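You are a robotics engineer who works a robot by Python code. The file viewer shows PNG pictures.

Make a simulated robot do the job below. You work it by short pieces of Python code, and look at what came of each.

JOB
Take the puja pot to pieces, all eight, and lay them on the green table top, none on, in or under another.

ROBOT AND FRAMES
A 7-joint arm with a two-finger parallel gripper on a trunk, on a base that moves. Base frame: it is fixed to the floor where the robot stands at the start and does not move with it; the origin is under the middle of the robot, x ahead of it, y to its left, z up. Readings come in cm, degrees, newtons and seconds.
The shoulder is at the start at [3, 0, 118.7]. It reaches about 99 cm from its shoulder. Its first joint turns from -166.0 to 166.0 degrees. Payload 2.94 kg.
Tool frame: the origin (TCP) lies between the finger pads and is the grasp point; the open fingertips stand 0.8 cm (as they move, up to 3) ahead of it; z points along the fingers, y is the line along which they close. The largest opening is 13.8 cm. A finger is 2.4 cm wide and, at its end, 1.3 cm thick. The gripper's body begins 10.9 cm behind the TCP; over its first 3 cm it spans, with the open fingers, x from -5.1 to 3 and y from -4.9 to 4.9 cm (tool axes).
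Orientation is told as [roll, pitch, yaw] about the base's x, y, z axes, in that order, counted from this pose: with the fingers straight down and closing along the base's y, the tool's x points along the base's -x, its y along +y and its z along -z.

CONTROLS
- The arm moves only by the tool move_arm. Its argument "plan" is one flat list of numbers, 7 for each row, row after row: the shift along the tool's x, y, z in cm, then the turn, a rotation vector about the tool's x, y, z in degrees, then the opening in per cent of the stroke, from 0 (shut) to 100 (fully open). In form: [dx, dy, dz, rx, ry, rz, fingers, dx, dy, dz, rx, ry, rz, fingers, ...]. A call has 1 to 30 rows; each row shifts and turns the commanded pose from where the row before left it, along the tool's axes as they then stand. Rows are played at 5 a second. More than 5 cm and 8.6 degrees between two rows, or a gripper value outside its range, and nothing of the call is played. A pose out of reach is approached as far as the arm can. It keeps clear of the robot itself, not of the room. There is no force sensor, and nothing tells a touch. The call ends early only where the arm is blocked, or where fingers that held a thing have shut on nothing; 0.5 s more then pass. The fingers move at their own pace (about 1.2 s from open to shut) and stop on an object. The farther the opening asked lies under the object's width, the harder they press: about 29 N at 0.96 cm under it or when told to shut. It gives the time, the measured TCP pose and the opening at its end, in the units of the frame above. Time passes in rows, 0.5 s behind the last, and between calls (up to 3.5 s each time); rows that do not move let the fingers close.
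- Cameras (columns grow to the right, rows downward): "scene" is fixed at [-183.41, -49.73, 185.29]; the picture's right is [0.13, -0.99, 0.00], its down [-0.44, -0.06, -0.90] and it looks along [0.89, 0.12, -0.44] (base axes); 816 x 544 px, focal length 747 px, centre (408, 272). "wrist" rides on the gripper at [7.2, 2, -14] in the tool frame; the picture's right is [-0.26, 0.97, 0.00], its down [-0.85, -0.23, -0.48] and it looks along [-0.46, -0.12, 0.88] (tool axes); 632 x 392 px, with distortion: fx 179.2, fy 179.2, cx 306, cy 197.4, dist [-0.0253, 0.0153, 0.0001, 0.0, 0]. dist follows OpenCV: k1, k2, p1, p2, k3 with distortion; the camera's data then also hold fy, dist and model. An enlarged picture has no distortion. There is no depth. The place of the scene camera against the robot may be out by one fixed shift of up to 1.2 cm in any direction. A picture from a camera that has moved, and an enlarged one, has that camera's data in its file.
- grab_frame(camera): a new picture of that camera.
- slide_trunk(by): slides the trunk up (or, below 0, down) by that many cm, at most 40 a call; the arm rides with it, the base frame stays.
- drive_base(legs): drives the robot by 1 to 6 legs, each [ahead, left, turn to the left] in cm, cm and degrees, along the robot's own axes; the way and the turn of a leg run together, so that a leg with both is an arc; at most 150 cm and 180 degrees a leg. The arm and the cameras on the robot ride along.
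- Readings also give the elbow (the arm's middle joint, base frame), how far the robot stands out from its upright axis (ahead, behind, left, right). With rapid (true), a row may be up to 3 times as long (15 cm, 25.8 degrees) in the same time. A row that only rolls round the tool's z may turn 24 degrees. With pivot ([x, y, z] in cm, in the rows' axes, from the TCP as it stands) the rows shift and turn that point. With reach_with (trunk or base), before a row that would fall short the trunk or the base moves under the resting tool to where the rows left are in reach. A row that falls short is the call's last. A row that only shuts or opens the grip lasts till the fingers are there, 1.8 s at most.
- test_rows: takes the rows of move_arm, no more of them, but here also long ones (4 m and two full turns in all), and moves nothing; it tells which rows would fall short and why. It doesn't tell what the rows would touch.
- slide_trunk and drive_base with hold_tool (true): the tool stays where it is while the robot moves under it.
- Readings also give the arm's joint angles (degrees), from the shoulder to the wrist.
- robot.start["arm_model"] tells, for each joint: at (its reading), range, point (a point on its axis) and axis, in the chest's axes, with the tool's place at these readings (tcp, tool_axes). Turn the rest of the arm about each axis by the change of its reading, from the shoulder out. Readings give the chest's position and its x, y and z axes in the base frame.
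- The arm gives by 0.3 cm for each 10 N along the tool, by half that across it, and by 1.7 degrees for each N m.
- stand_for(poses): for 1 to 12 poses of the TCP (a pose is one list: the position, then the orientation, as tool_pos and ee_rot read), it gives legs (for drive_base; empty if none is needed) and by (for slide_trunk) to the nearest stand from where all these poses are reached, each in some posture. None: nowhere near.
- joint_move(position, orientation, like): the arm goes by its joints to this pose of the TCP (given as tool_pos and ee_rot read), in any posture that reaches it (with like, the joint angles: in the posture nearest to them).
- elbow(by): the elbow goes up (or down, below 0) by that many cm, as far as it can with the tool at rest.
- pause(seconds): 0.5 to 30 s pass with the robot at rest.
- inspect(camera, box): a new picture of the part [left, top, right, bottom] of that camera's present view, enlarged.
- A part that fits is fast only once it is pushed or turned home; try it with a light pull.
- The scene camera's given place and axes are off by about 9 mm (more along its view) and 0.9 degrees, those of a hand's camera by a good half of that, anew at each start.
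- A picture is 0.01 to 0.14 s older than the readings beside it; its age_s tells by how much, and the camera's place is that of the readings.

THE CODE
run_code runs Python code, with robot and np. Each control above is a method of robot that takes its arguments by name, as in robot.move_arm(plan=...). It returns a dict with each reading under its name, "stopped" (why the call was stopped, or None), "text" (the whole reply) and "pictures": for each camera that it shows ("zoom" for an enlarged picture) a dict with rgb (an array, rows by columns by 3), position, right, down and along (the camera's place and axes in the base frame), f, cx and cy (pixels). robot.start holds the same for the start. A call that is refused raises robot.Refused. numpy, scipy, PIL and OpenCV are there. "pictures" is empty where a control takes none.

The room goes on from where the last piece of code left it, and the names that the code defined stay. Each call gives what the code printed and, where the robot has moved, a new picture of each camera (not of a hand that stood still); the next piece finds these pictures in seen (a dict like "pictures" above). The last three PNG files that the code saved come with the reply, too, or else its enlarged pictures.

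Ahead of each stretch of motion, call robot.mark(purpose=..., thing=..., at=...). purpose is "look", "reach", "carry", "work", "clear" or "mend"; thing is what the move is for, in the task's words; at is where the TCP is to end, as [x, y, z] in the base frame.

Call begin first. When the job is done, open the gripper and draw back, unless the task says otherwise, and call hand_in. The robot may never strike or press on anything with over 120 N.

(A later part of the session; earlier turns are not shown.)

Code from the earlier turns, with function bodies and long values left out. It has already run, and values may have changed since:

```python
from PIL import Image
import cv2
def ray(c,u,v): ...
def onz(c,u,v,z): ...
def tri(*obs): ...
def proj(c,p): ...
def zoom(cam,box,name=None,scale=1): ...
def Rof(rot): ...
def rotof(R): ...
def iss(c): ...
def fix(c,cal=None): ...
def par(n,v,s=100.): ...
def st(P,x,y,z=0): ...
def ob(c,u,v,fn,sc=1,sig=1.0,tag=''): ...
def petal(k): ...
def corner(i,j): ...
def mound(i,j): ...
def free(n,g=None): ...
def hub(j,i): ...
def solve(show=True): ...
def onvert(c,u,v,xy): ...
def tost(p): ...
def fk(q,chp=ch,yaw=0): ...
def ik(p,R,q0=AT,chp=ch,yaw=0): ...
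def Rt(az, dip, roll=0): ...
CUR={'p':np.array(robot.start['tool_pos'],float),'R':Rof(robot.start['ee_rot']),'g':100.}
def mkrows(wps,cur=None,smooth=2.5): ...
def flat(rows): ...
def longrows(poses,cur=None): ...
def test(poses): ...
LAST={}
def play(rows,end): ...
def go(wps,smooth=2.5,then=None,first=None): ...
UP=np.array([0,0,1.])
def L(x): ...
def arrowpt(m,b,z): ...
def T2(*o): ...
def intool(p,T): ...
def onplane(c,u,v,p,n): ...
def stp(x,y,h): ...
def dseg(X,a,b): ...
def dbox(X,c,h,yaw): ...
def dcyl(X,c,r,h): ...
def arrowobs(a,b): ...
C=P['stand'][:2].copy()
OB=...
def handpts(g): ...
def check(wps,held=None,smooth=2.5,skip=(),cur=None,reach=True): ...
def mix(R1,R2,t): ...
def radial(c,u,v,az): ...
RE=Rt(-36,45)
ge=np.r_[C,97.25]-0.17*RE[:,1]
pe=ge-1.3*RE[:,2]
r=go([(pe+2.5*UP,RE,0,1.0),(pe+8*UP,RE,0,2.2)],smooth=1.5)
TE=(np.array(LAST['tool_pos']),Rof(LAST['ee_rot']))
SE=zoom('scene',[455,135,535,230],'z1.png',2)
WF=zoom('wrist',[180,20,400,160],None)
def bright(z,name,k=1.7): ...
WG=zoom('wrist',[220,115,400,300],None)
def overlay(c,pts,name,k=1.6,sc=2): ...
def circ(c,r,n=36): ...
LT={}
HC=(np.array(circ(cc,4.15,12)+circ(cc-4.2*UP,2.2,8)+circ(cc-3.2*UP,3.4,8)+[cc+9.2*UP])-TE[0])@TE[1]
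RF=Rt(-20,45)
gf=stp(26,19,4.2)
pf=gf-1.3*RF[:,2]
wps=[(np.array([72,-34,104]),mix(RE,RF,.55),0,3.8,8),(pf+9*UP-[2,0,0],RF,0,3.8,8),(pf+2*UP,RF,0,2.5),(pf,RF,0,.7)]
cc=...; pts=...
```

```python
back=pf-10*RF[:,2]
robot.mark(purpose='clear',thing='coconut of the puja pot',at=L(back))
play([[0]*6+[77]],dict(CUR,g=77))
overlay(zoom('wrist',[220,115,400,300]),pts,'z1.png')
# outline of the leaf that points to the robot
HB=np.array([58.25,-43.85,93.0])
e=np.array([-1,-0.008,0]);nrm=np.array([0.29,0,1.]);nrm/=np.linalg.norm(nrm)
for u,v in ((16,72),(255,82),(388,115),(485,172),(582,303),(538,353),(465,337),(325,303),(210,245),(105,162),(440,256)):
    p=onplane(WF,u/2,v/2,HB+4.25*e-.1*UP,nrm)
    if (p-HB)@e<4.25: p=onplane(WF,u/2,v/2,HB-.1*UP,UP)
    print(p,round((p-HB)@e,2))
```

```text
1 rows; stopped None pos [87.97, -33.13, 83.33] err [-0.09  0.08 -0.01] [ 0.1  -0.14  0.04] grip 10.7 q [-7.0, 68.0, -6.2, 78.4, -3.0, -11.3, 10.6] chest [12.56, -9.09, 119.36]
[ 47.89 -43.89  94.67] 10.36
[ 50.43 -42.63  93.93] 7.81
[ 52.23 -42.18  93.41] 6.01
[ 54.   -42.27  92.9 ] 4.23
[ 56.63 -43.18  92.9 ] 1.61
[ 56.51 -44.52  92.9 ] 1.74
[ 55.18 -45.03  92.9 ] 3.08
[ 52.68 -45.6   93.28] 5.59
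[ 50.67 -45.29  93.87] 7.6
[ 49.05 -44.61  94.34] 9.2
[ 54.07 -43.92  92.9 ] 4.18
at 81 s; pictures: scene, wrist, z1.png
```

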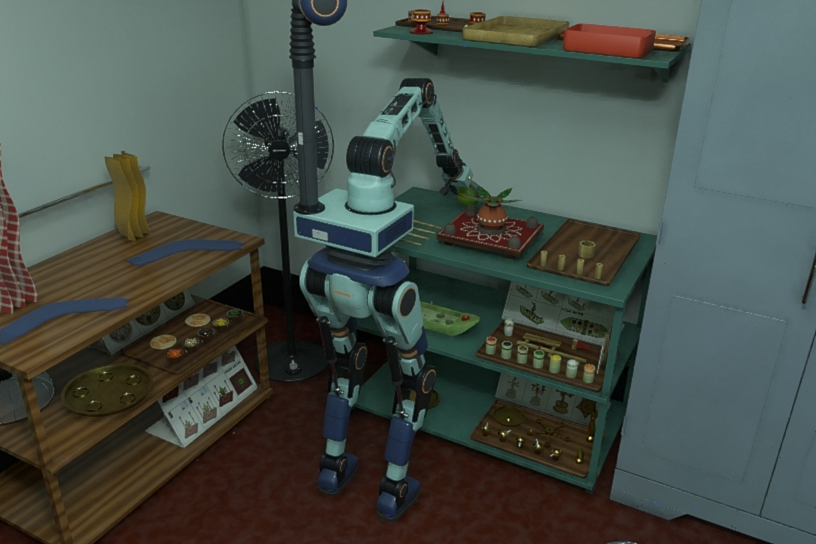

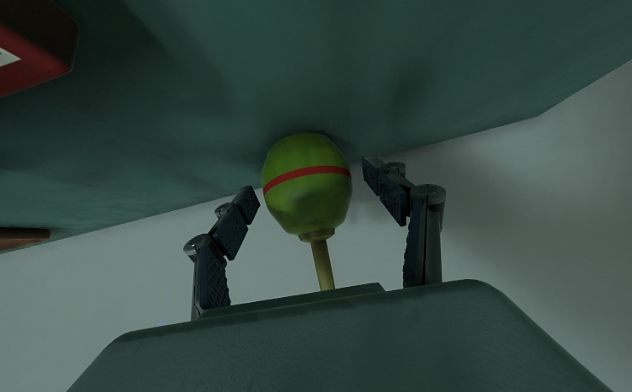

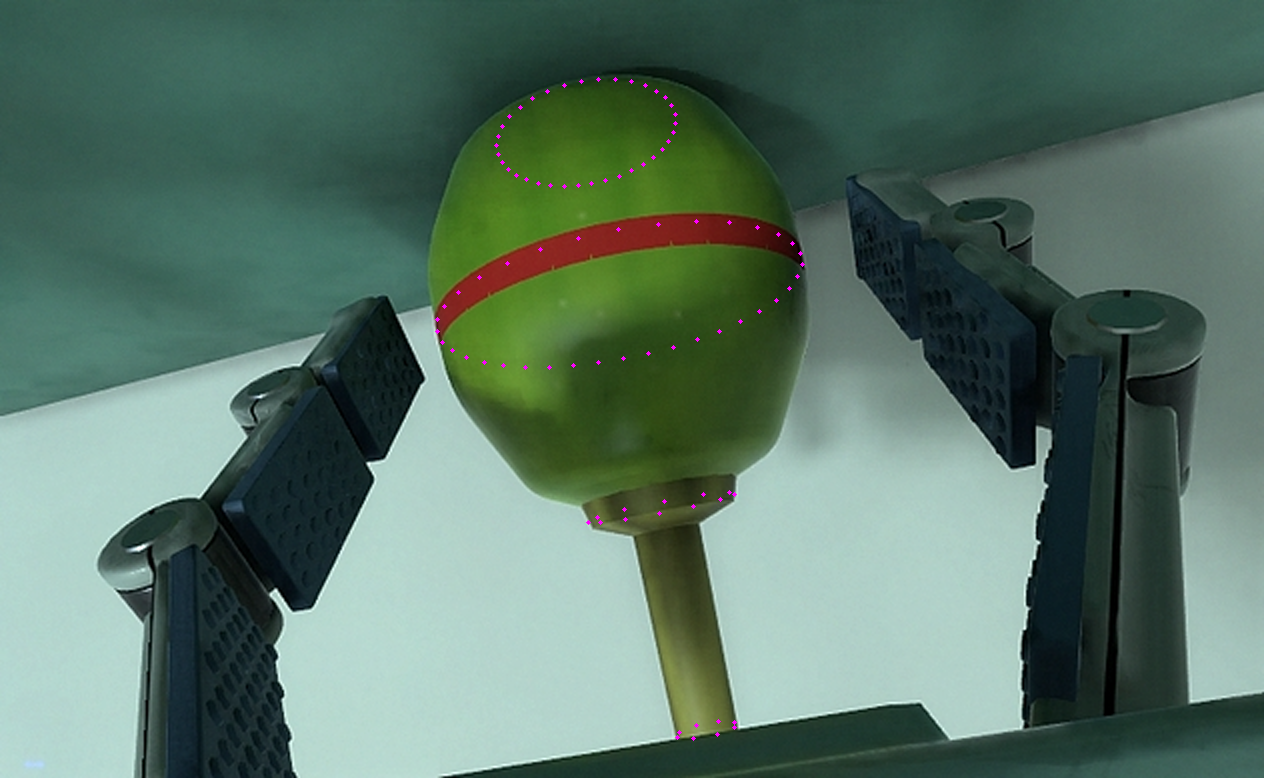

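```python
CO=gf.copy()
OB['coco']=lambda X:np.minimum(dseg(X,CO-.7*UP,CO+.7*UP)-4.15,dseg(X,CO,CO+8.8*UP)-.7)
RG_=Rt(0,80);gg=np.array([52.75,-43.9,93.25]);pg=gg-1.85*RG_[:,2]
w1=[(back,RF,77,3)]
end=check(w1,smooth=1,reach=False)
wps=[(np.array([66,-35,102]),mix(RF,RG_,.5),55,4.2,8),(pg-8*RG_[:,2],RG_,42,4,8),(pg-3.5*RG_[:,2],RG_,42,2)]
check(wps,cur=end,reach=False)
t=test(w1+wps+[(pg,RG_),(pg+8*UP,RG_)])
if 'every row' in t['text']:
    go(w1,smooth=1)
    robot.mark(purpose='reach',thing='leaves of the puja pot',at=L(pg))
    go(wps)
    print(LAST['elbow'])
    pts=[gg,gg+[0,1.72,0],gg-[0,1.72,0],LT['180'][0],LT['-107'][0],LT['37'][0]]+circ(HB,1.7,12)
    WH=zoom('wrist',[200,90,420,250]);overlay(WH,pts,'z1.png');zoom('scene',[430,150,550,240],'z2.png')
```

```text
5 rows {('hand', 'table'): (3.62, 0), ('hand', 'coco'): (1.17, 0)}
14 rows {('hand', 'leaves'): (0.44, 13), ('hand', 'pot'): (2.94, 13)}
every row is in reach
5 rows; stopped None pos [81.4, -30.68, 90.36] err [-0.02  0.11 -0.05] [ 0.1  -0.14  0.04] grip 10.7 q [-9.2, 52.0, -7.4, 100.3, -2.4, -17.0, 10.0] chest [12.56, -9.1, 119.36]
14 rows; stopped None pos [51.75, -43.82, 98.54] err [-0.07  0.08  0.02] [-0.   0.1  0.1] grip 5.8 q [56.5, 34.4, 37.3, 109.2, -21.9, 37.0, -28.5] chest [12.56, -9.09, 119.31]
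[22.73, -31.64, 147.12]
at 86 s; pictures: scene, wrist, z1.png, z2.png
```

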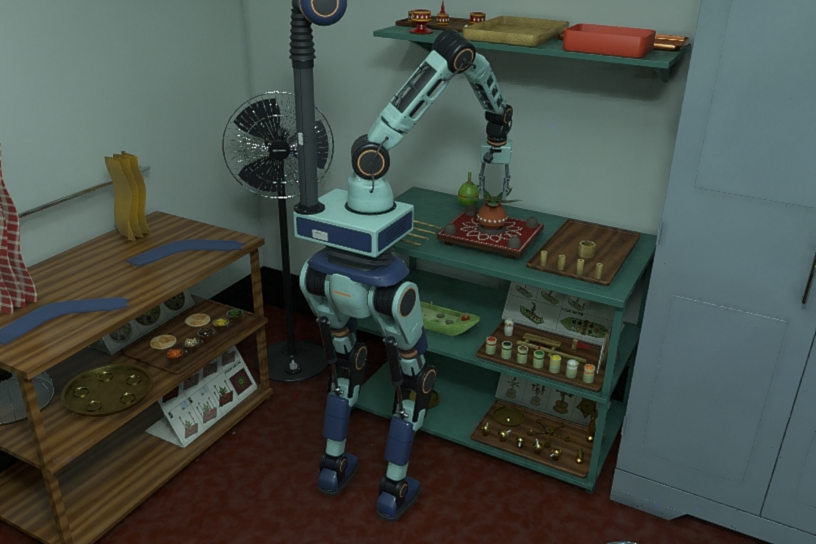

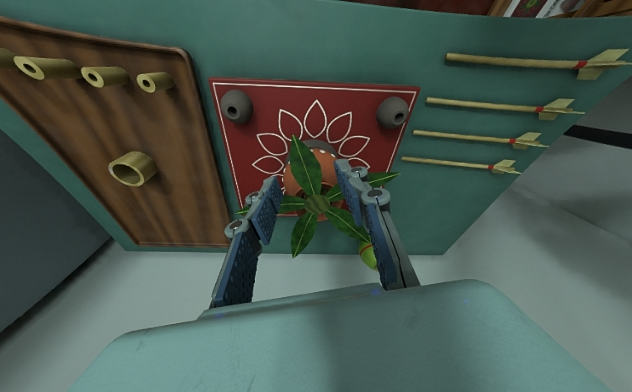

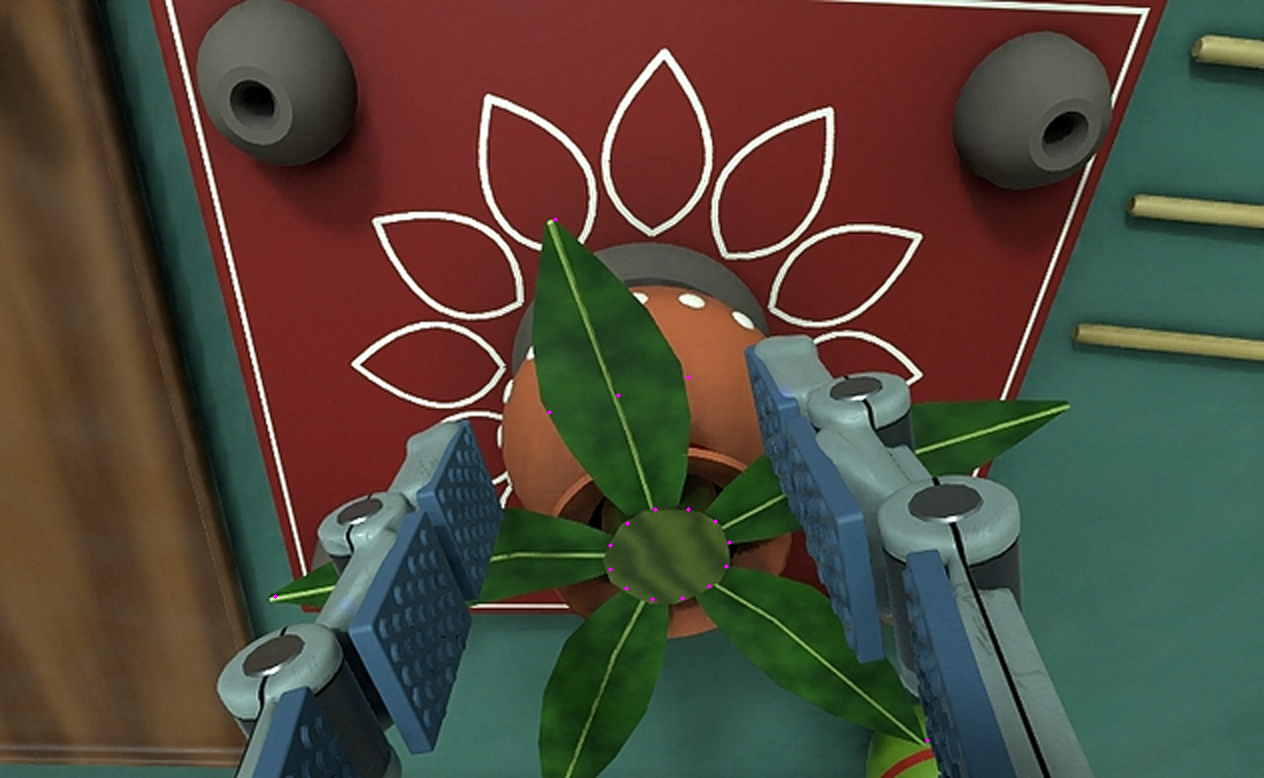

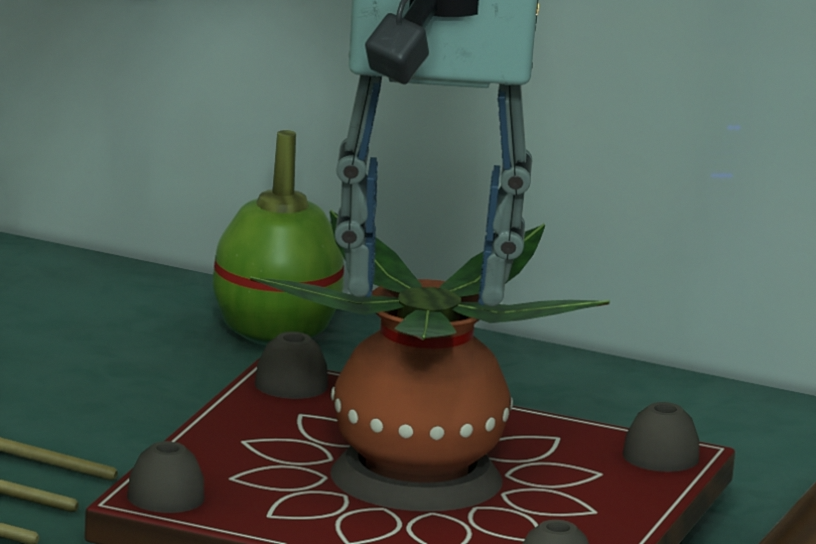

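```python
gg=np.array([52.85,-43.97,93.25]);pg=gg-1.85*RG_[:,2]
r=go([(pg,RG_,38,1.4)],smooth=1.5,then=0)
WH=zoom('wrist',[200,90,420,270]);overlay(WH,pts,'z1.png');zoom('scene',[455,170,535,230],'z2.png')
```

```text
6 rows; stopped None pos [52.65, -43.92, 95.07] err [ 0.12  0.05 -0.  ] [0.  0.1 0. ] grip 3.37 q [53.1, 38.4, 33.9, 108.5, -24.4, 33.5, -26.5] chest [12.56, -9.1, 119.31]
at 88 s; pictures: scene, wrist, z1.png, z2.png
```

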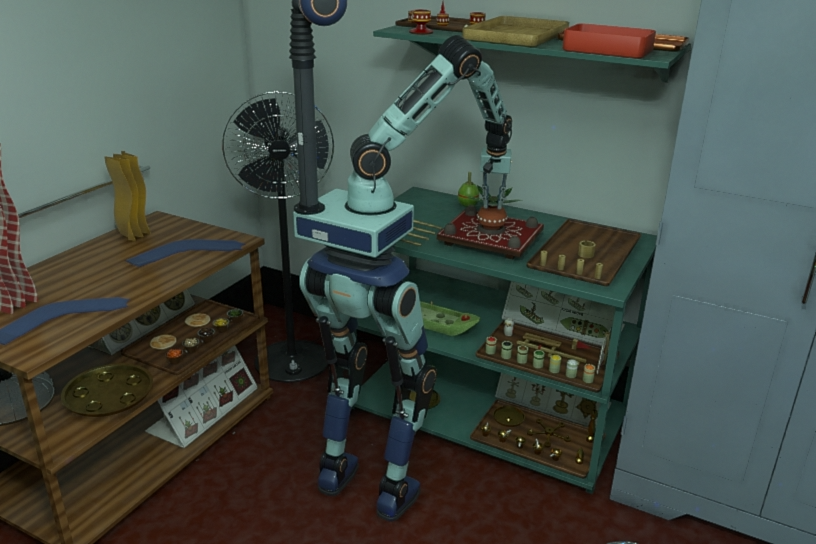

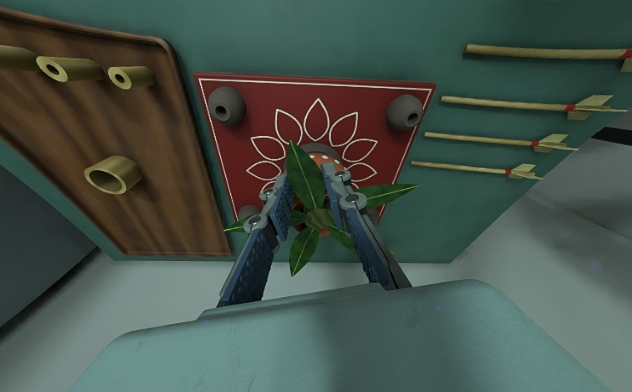

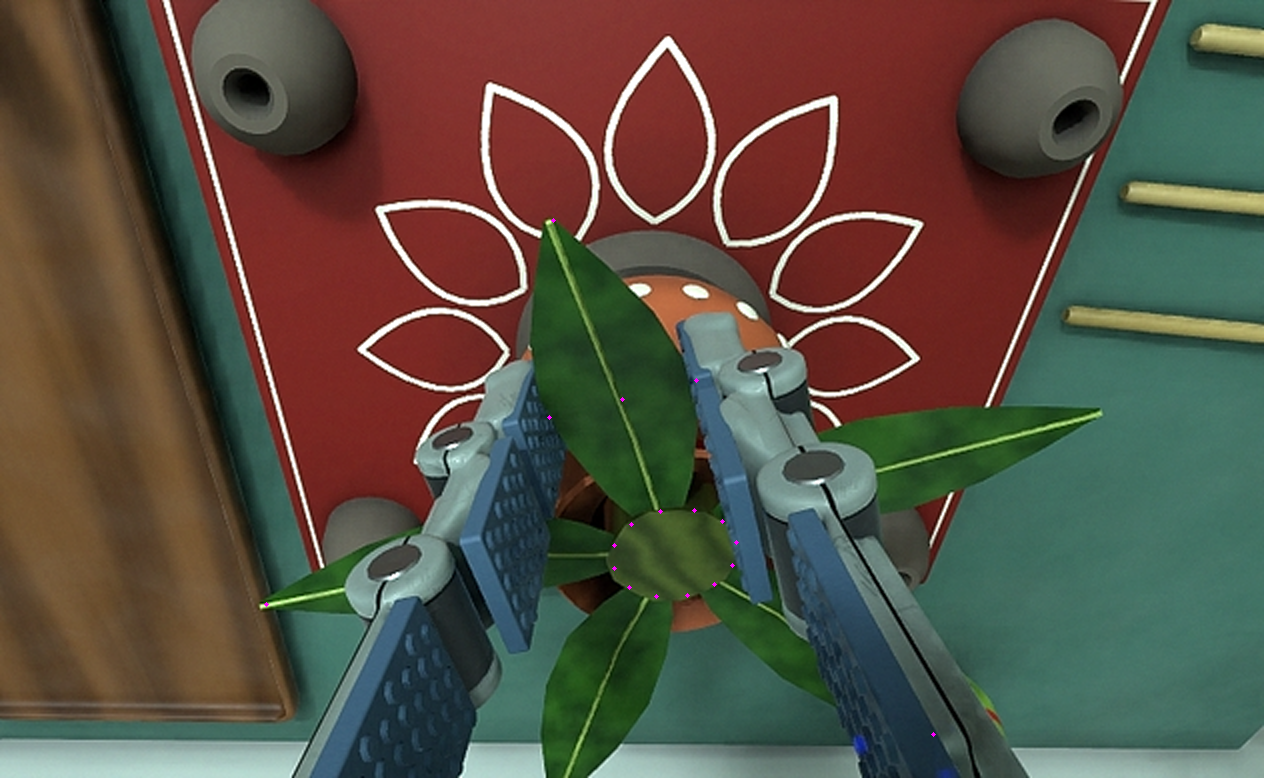

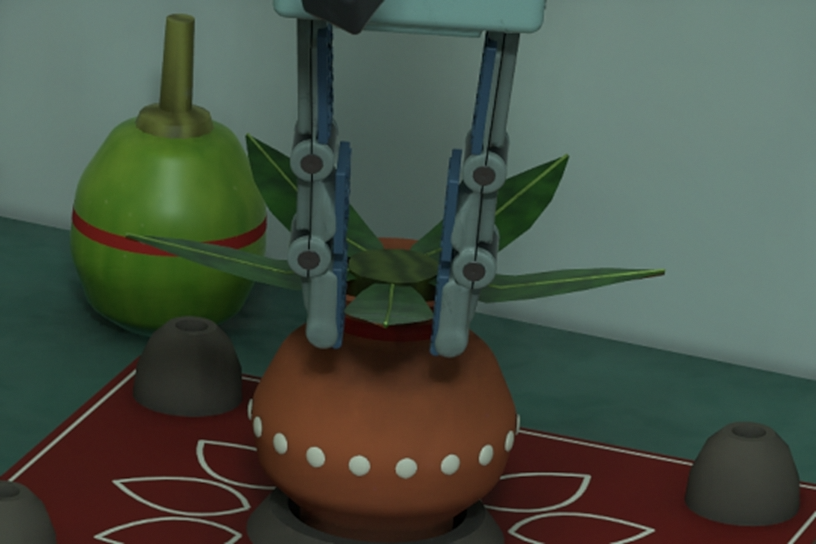

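```python
TG=(np.array(LAST['tool_pos']),Rof(LAST['ee_rot']))
tips=[HB+[10.4*np.cos(np.radians(a)),10.4*np.sin(np.radians(a)),1.7] for a in (180.6,108.6,36.6,-35.4,-107.4)]
LP=(np.array(tips+circ(HB,1.7,12))-TG[0])@TG[1]
def now(): return (np.array(LAST['tool_pos']),Rof(LAST['ee_rot']))
robot.mark(purpose='work',thing='leaves of the puja pot',at=L(pg+8*UP))
r=go([(pg+2.2*UP,RG_,0,.8)],smooth=1.5)
T=now();pts=LP@T[1].T+T[0]
overlay(zoom('wrist',[200,90,430,290]),pts,'z1.png');overlay(zoom('scene',[455,170,535,230]),pts,'z2.png',1.3)
```

```text
5 rows; stopped None pos [52.43, -43.86, 97.28] err [-0.1   0.11  0.01] [0.1  0.1  0.02] grip 3.37 q [54.5, 36.1, 35.7, 108.3, -22.6, 36.0, -27.7] chest [12.56, -9.1, 119.31]
at 89 s; pictures: scene, wrist, z1.png, z2.png
```

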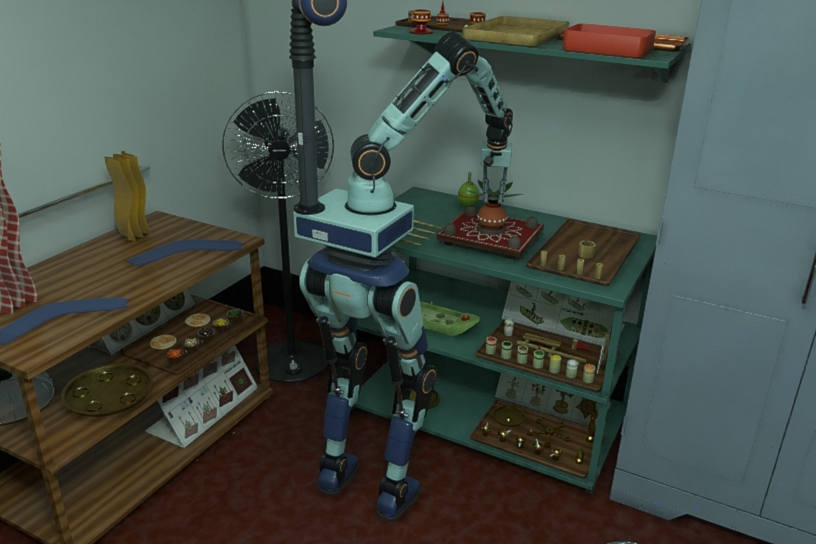

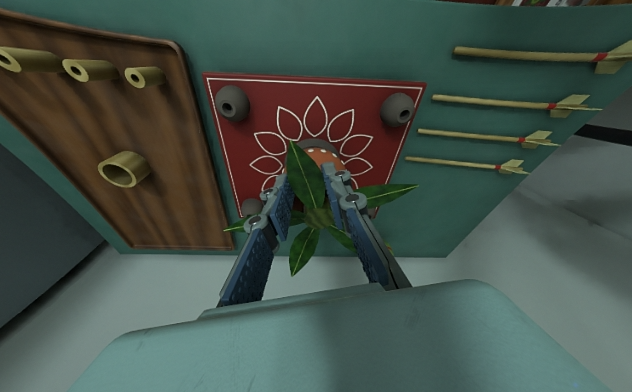

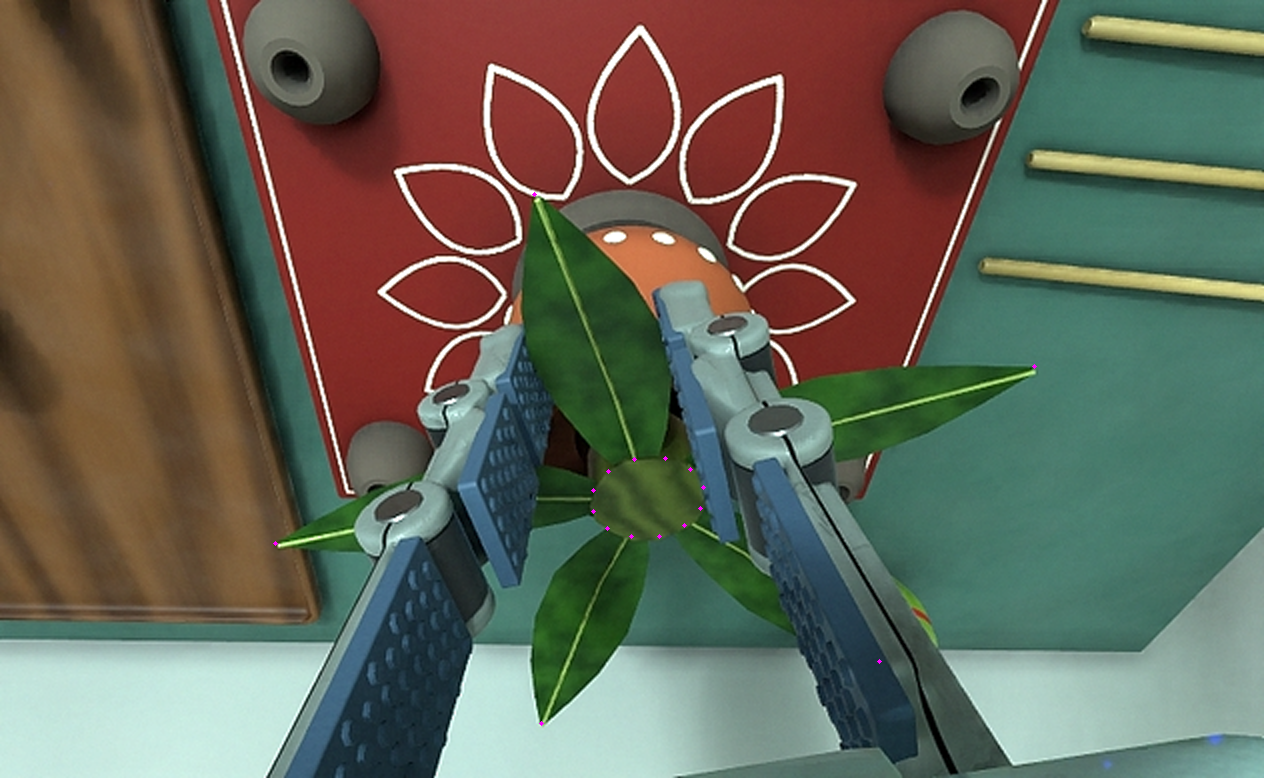

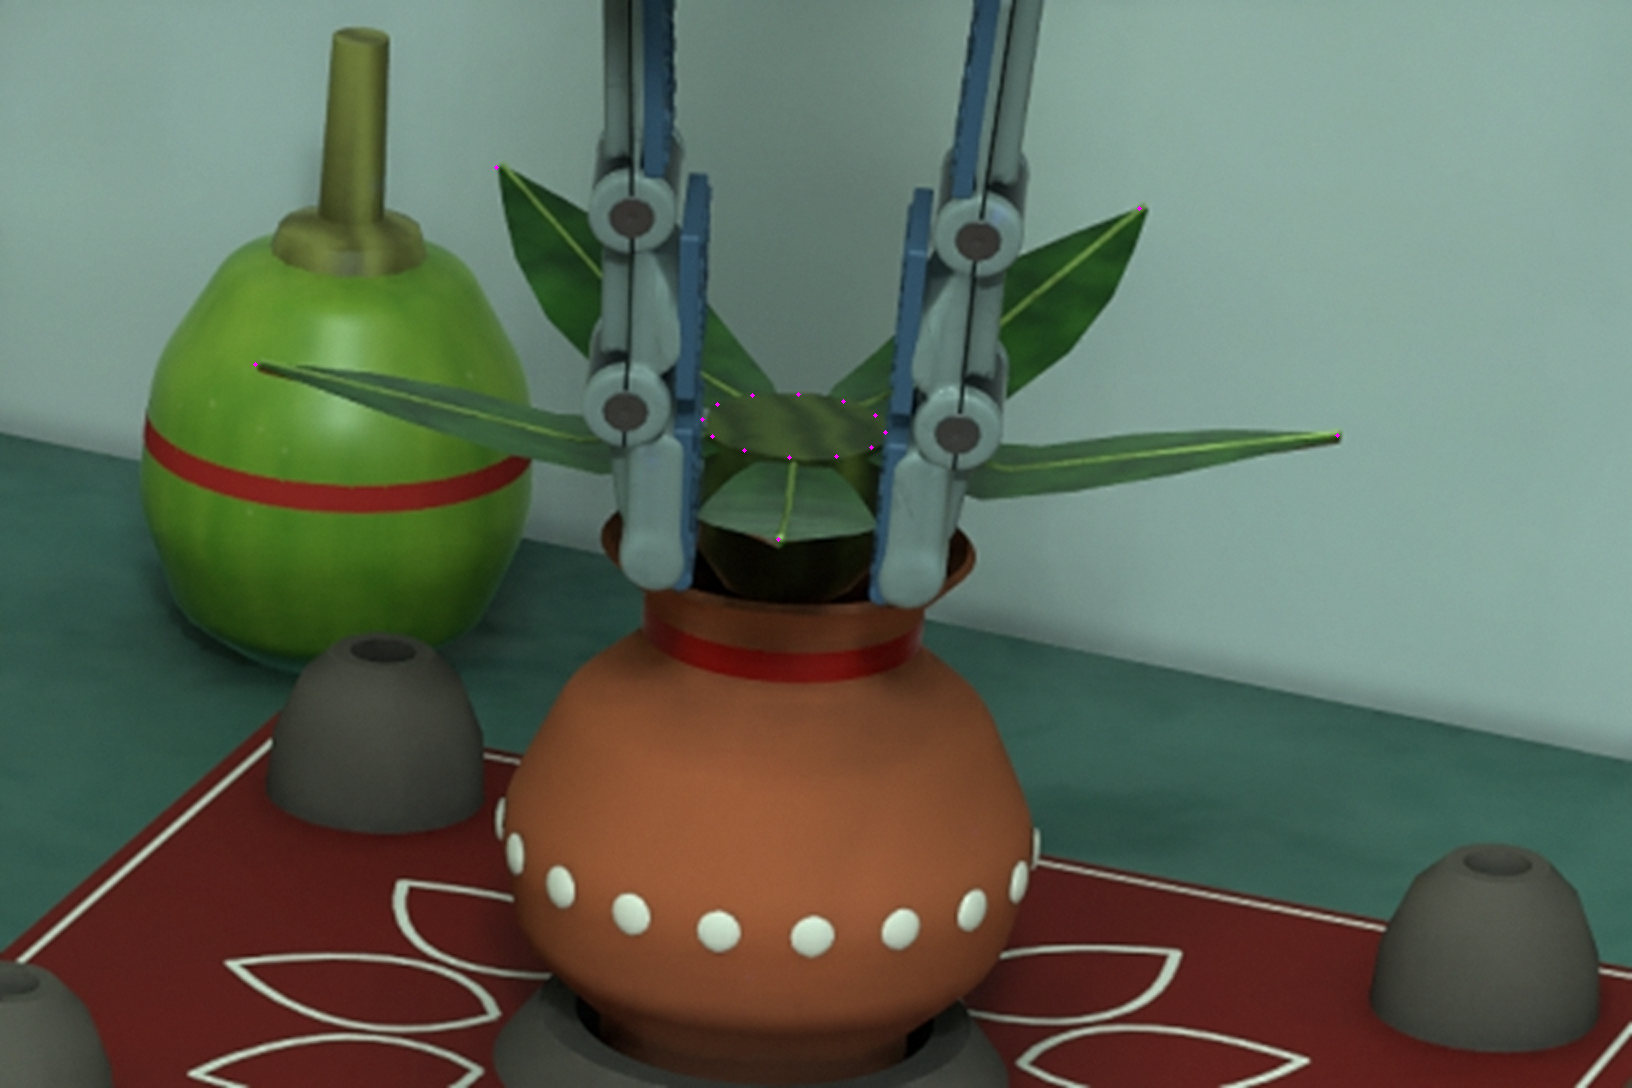

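```python
r=go([(pg+7.5*UP,RG_,0,1.8)],smooth=1.5)
T=now();pts=list(LP@T[1].T+T[0]);hb=np.mean(pts[5:],axis=0)
SL=zoom('scene',[470,160,520,215])
overlay(SL,pts+[hb-k*UP for k in (3,4,5)],'z2.png',2.5)
overlay(zoom('wrist',[280,180,360,250]),pts,'z1.png',3)
```

```text
5 rows; stopped None pos [52.48, -44.0, 102.45] err [-0.05 -0.03 -0.12] [-0.   0.1  0.1] grip 3.37 q [57.3, 31.0, 39.3, 106.4, -18.2, 42.7, -30.5] chest [12.56, -9.1, 119.31]
at 91 s; pictures: scene, wrist, z2.png, z1.png
```

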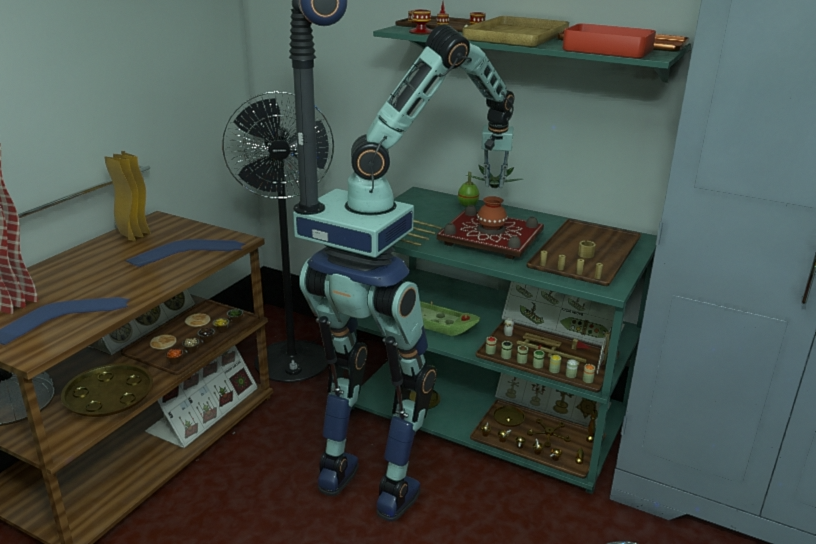

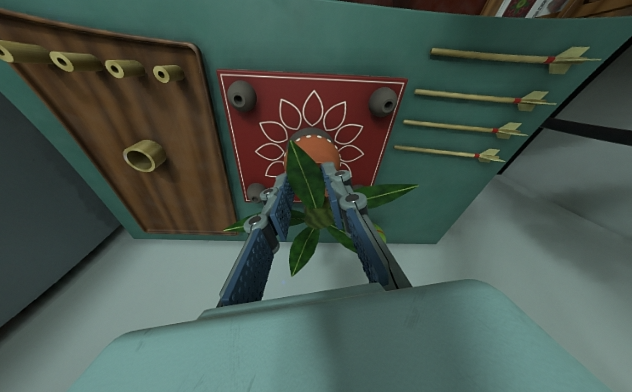

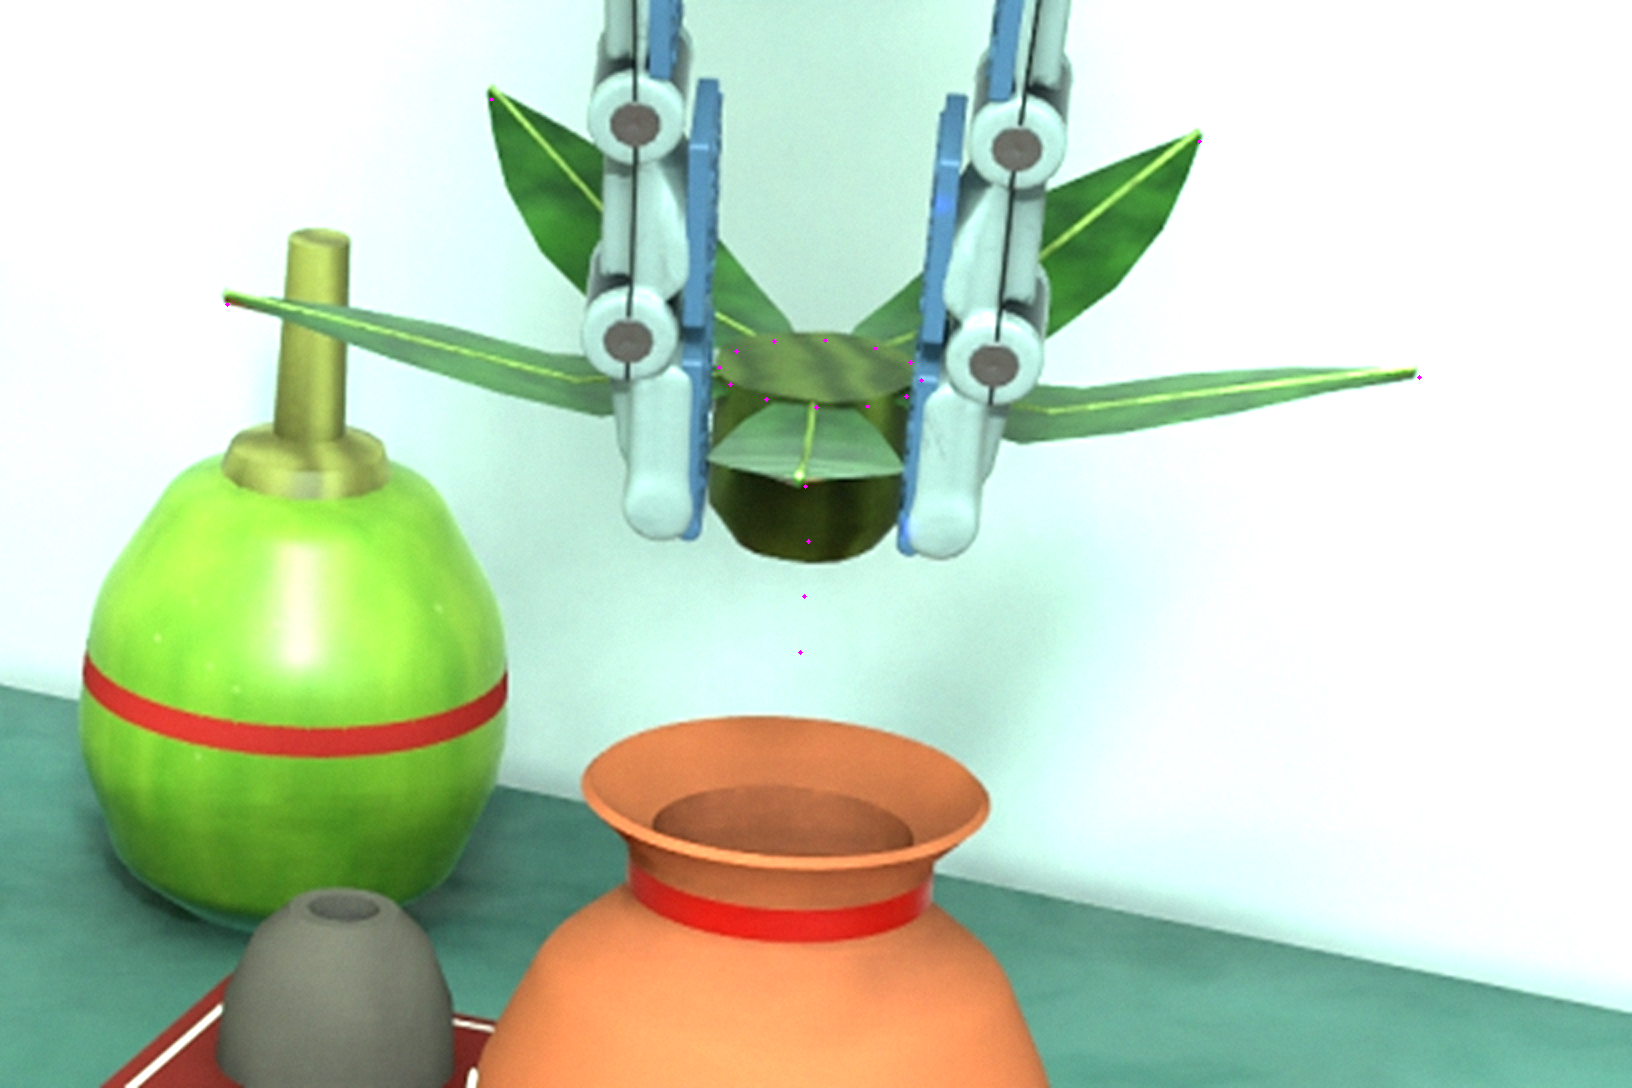

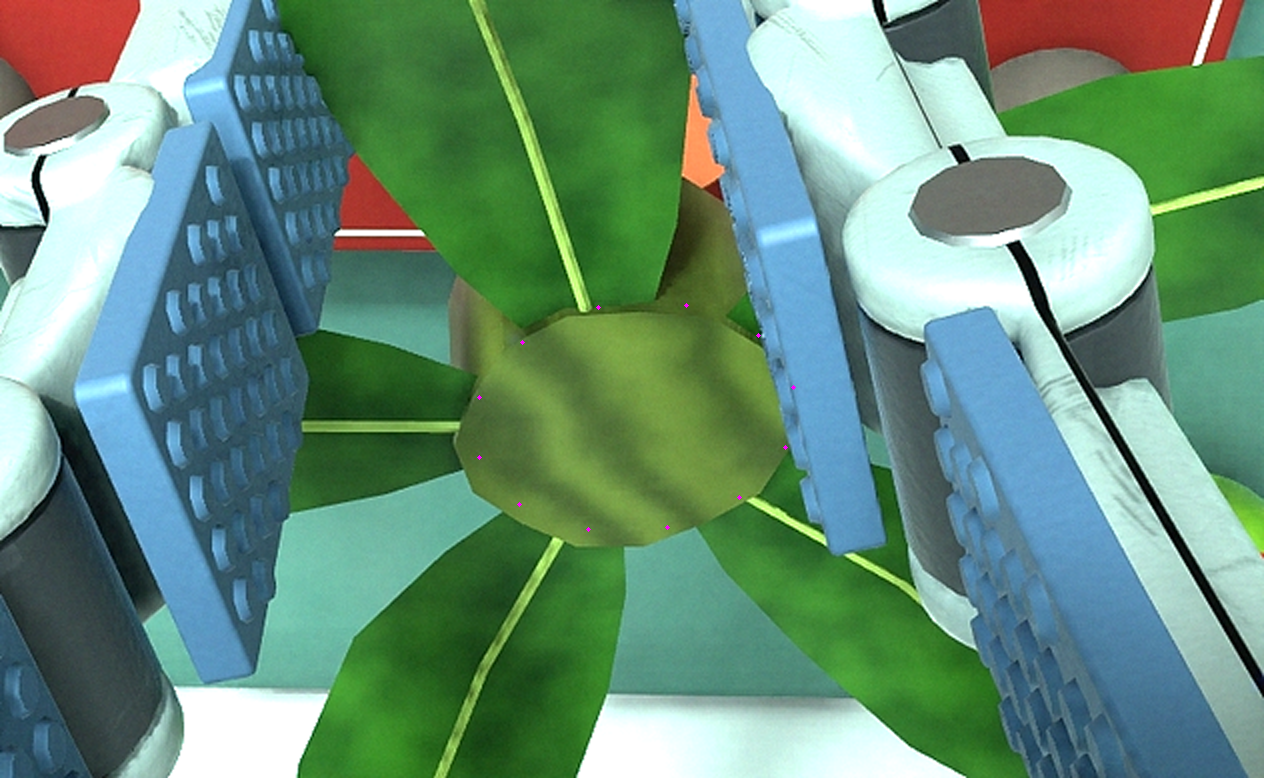

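```python
del OB['leaves']
hbt=LP[5:].mean(0)
HL=np.array(list(LP)+[(LP[i]+hbt)/2 for i in range(5)]+[hbt+TG[1].T@(-3.05*UP)])
RH=Rt(-5,80);gh=stp(17.5,34.3,3.05);ph=gh-RH@hbt
wps=[(np.array([62,-27,101]),mix(RG_,RH,.5),0,3.6,8),(ph+9*UP-[1.5,1,0],RH,0,3.6,8),(ph+2*UP,RH,0,2.5),(ph,RH,0,.7)]
if check(wps,HL):
    robot.mark(purpose='carry',thing='leaves of the puja pot',at=L(ph))
    go(wps)
    T=now();pts=list(LP@T[1].T+T[0])
    overlay(zoom('wrist',[170,90,460,300]),pts,'z1.png');overlay(zoom('scene',[390,165,490,240]),pts,'z2.png',1.5)
```

```text
20 rows {('held', 'table'): (0.0, 19), ('hand', 'table'): (2.18, 19)}
every row is in reach
20 rows; stopped None pos [79.9, -15.88, 83.22] err [ 0.08  0.08 -0.11] [ 0.19 -0.12  0.03] grip 3.37 q [-1.0, 64.4, 22.6, 74.8, -33.2, 36.8, 20.4] chest [12.56, -9.1, 119.36]
at 95 s; pictures: scene, wrist, z1.png, z2.png
```

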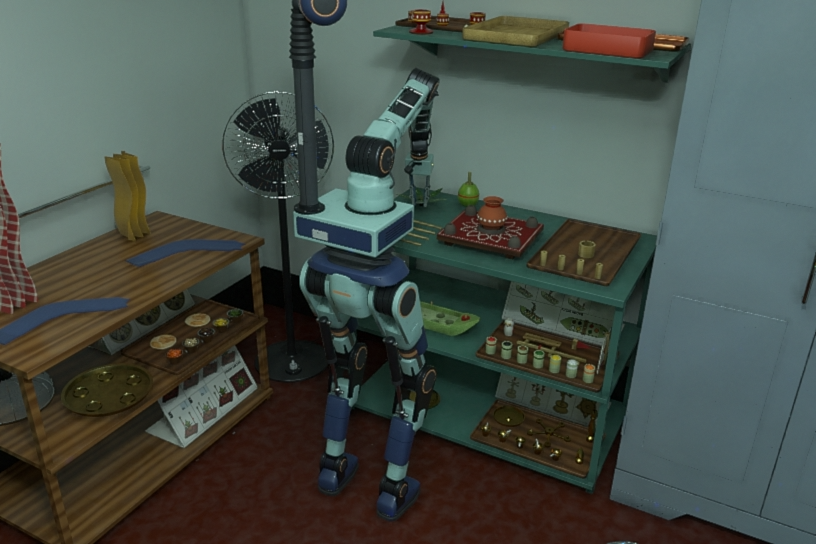

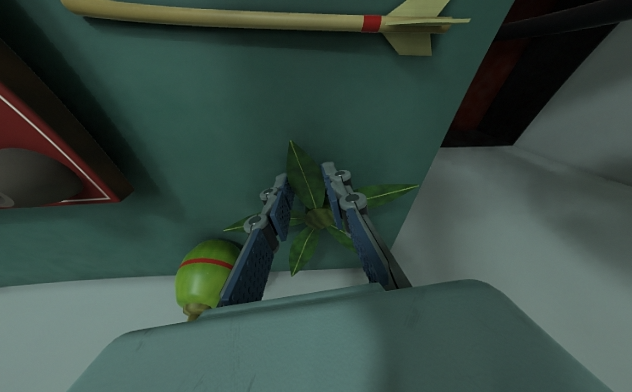

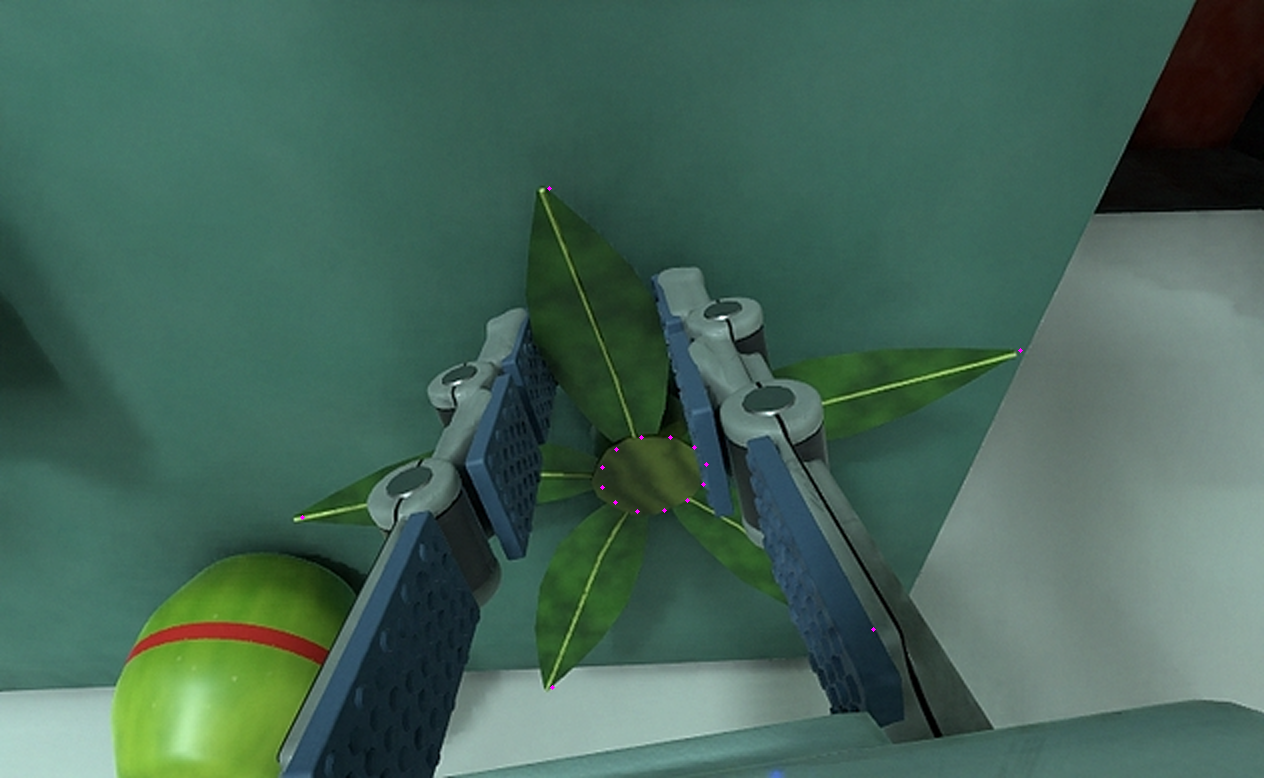

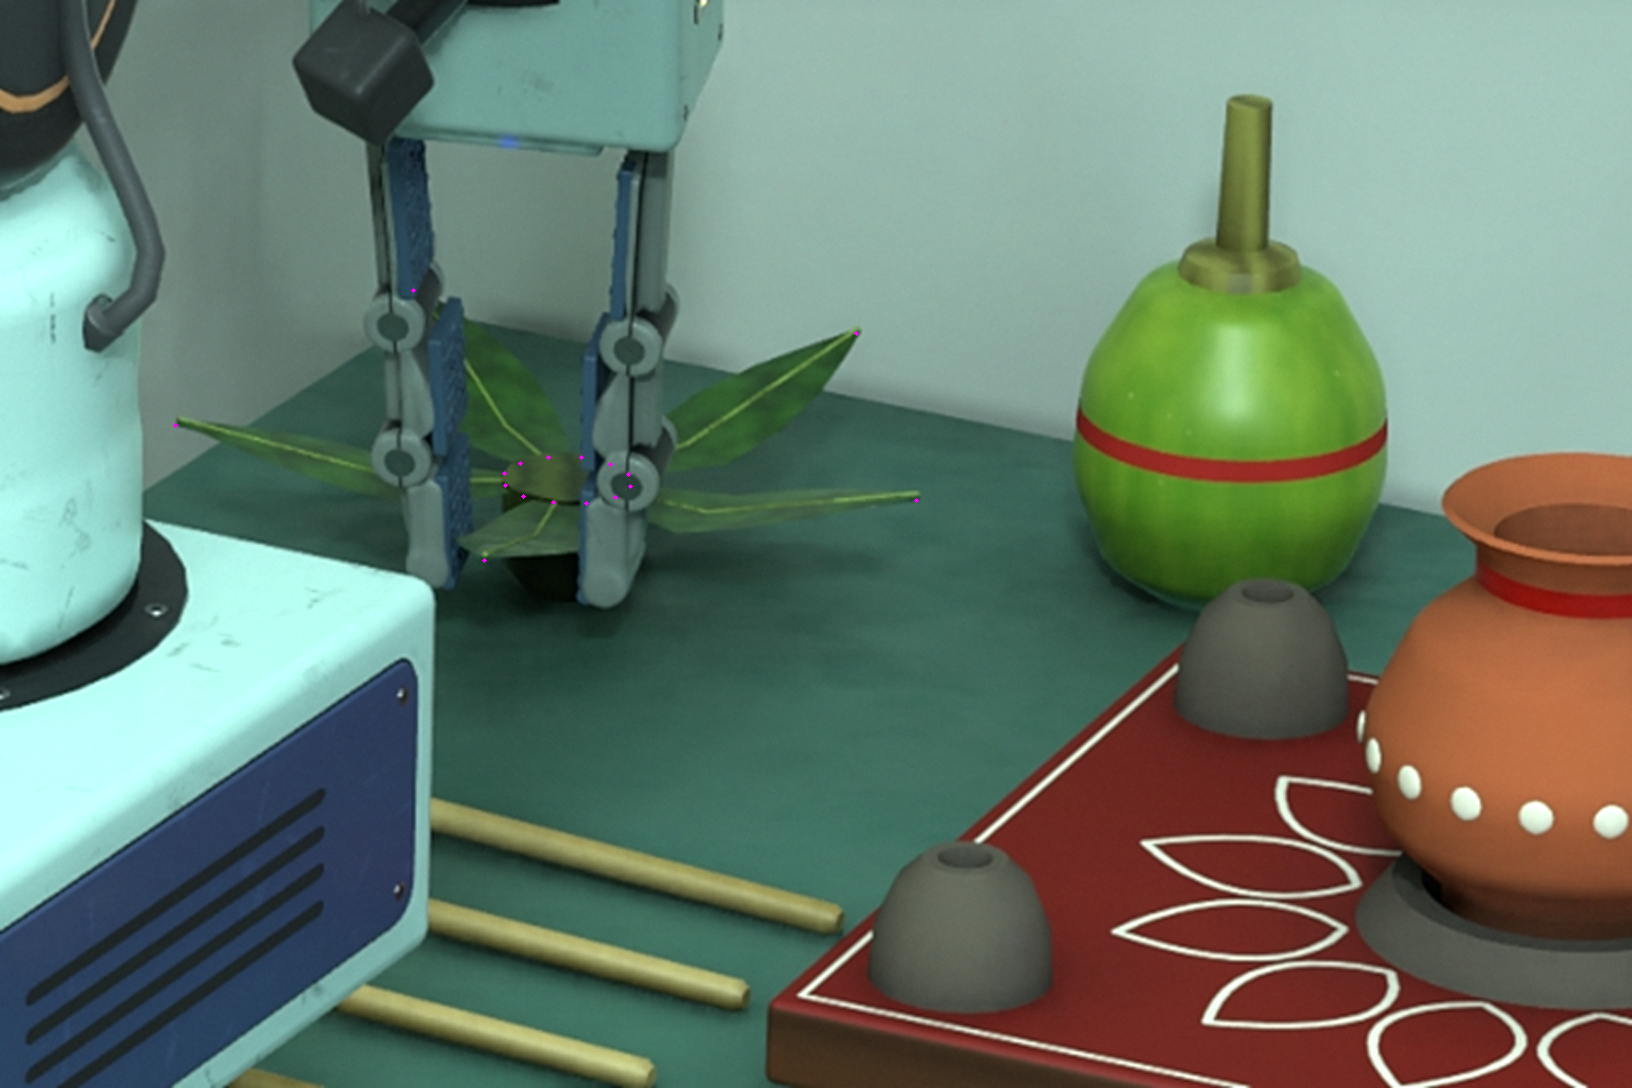

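```python
up=ph-6.5*RH[:,2]
robot.mark(purpose='clear',thing='leaves of the puja pot',at=L(up))
go([(up,RH,40,2.6)],smooth=1,first=40)
overlay(zoom('wrist',[170,90,460,300]),pts,'z1.png')
OB['leaves']=lambda X:dcyl(X,gh+.3*UP,10.5,1.6)
OB['pot']=lambda X:np.minimum(np.linalg.norm(X-np.r_[C,86.9],axis=1)-5,dcyl(X,np.r_[C,91.5],3.4,1.3))
RI=Rt(-35,62);gi=np.array([58.3,-43.87,86.9]);pi_=gi-0.8*RI[:,2]
wps=[(np.array([63,-27,100]),mix(RH,RI,.6),85,4,8),(pi_-11*RI[:,2],RI,95,3.5,8),(pi_-6*RI[:,2],RI,95,2)]
if check(wps):
    robot.mark(purpose='reach',thing='pot of the puja pot',at=L(pi_))
    go(wps)
    pts=circ(gi,4.95)+circ(gi+5.85*UP,3.37)
    WI=zoom('wrist',[190,80,430,270]);overlay(WI,pts,'z2.png');overlay(zoom('scene',[400,150,550,260]),pts,'z3.png',1.4)
```

```text
5 rows; stopped None pos [78.71, -15.93, 89.69] err [ 0.01 -0.07 -0.04] [ 0.19 -0.12  0.03] grip 5.51 q [0.7, 56.1, 24.3, 79.9, -30.9, 40.1, 19.6] chest [12.57, -9.1, 119.36]
16 rows {('hand', 'leaves'): (3.85, 0), ('hand', 'pot'): (3.28, 15)}
every row is in reach
16 rows; stopped None pos [55.62, -42.08, 92.84] err [-0.06 -0.04 -0.06] [ 0.13  0.03 -0.05] grip 13.06 q [18.0, 32.2, -2.3, 125.2, -32.4, -6.3, 28.7] chest [12.57, -9.08, 119.33]
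at 101 s; pictures: scene, wrist, z1.png, z2.png, z3.png
```

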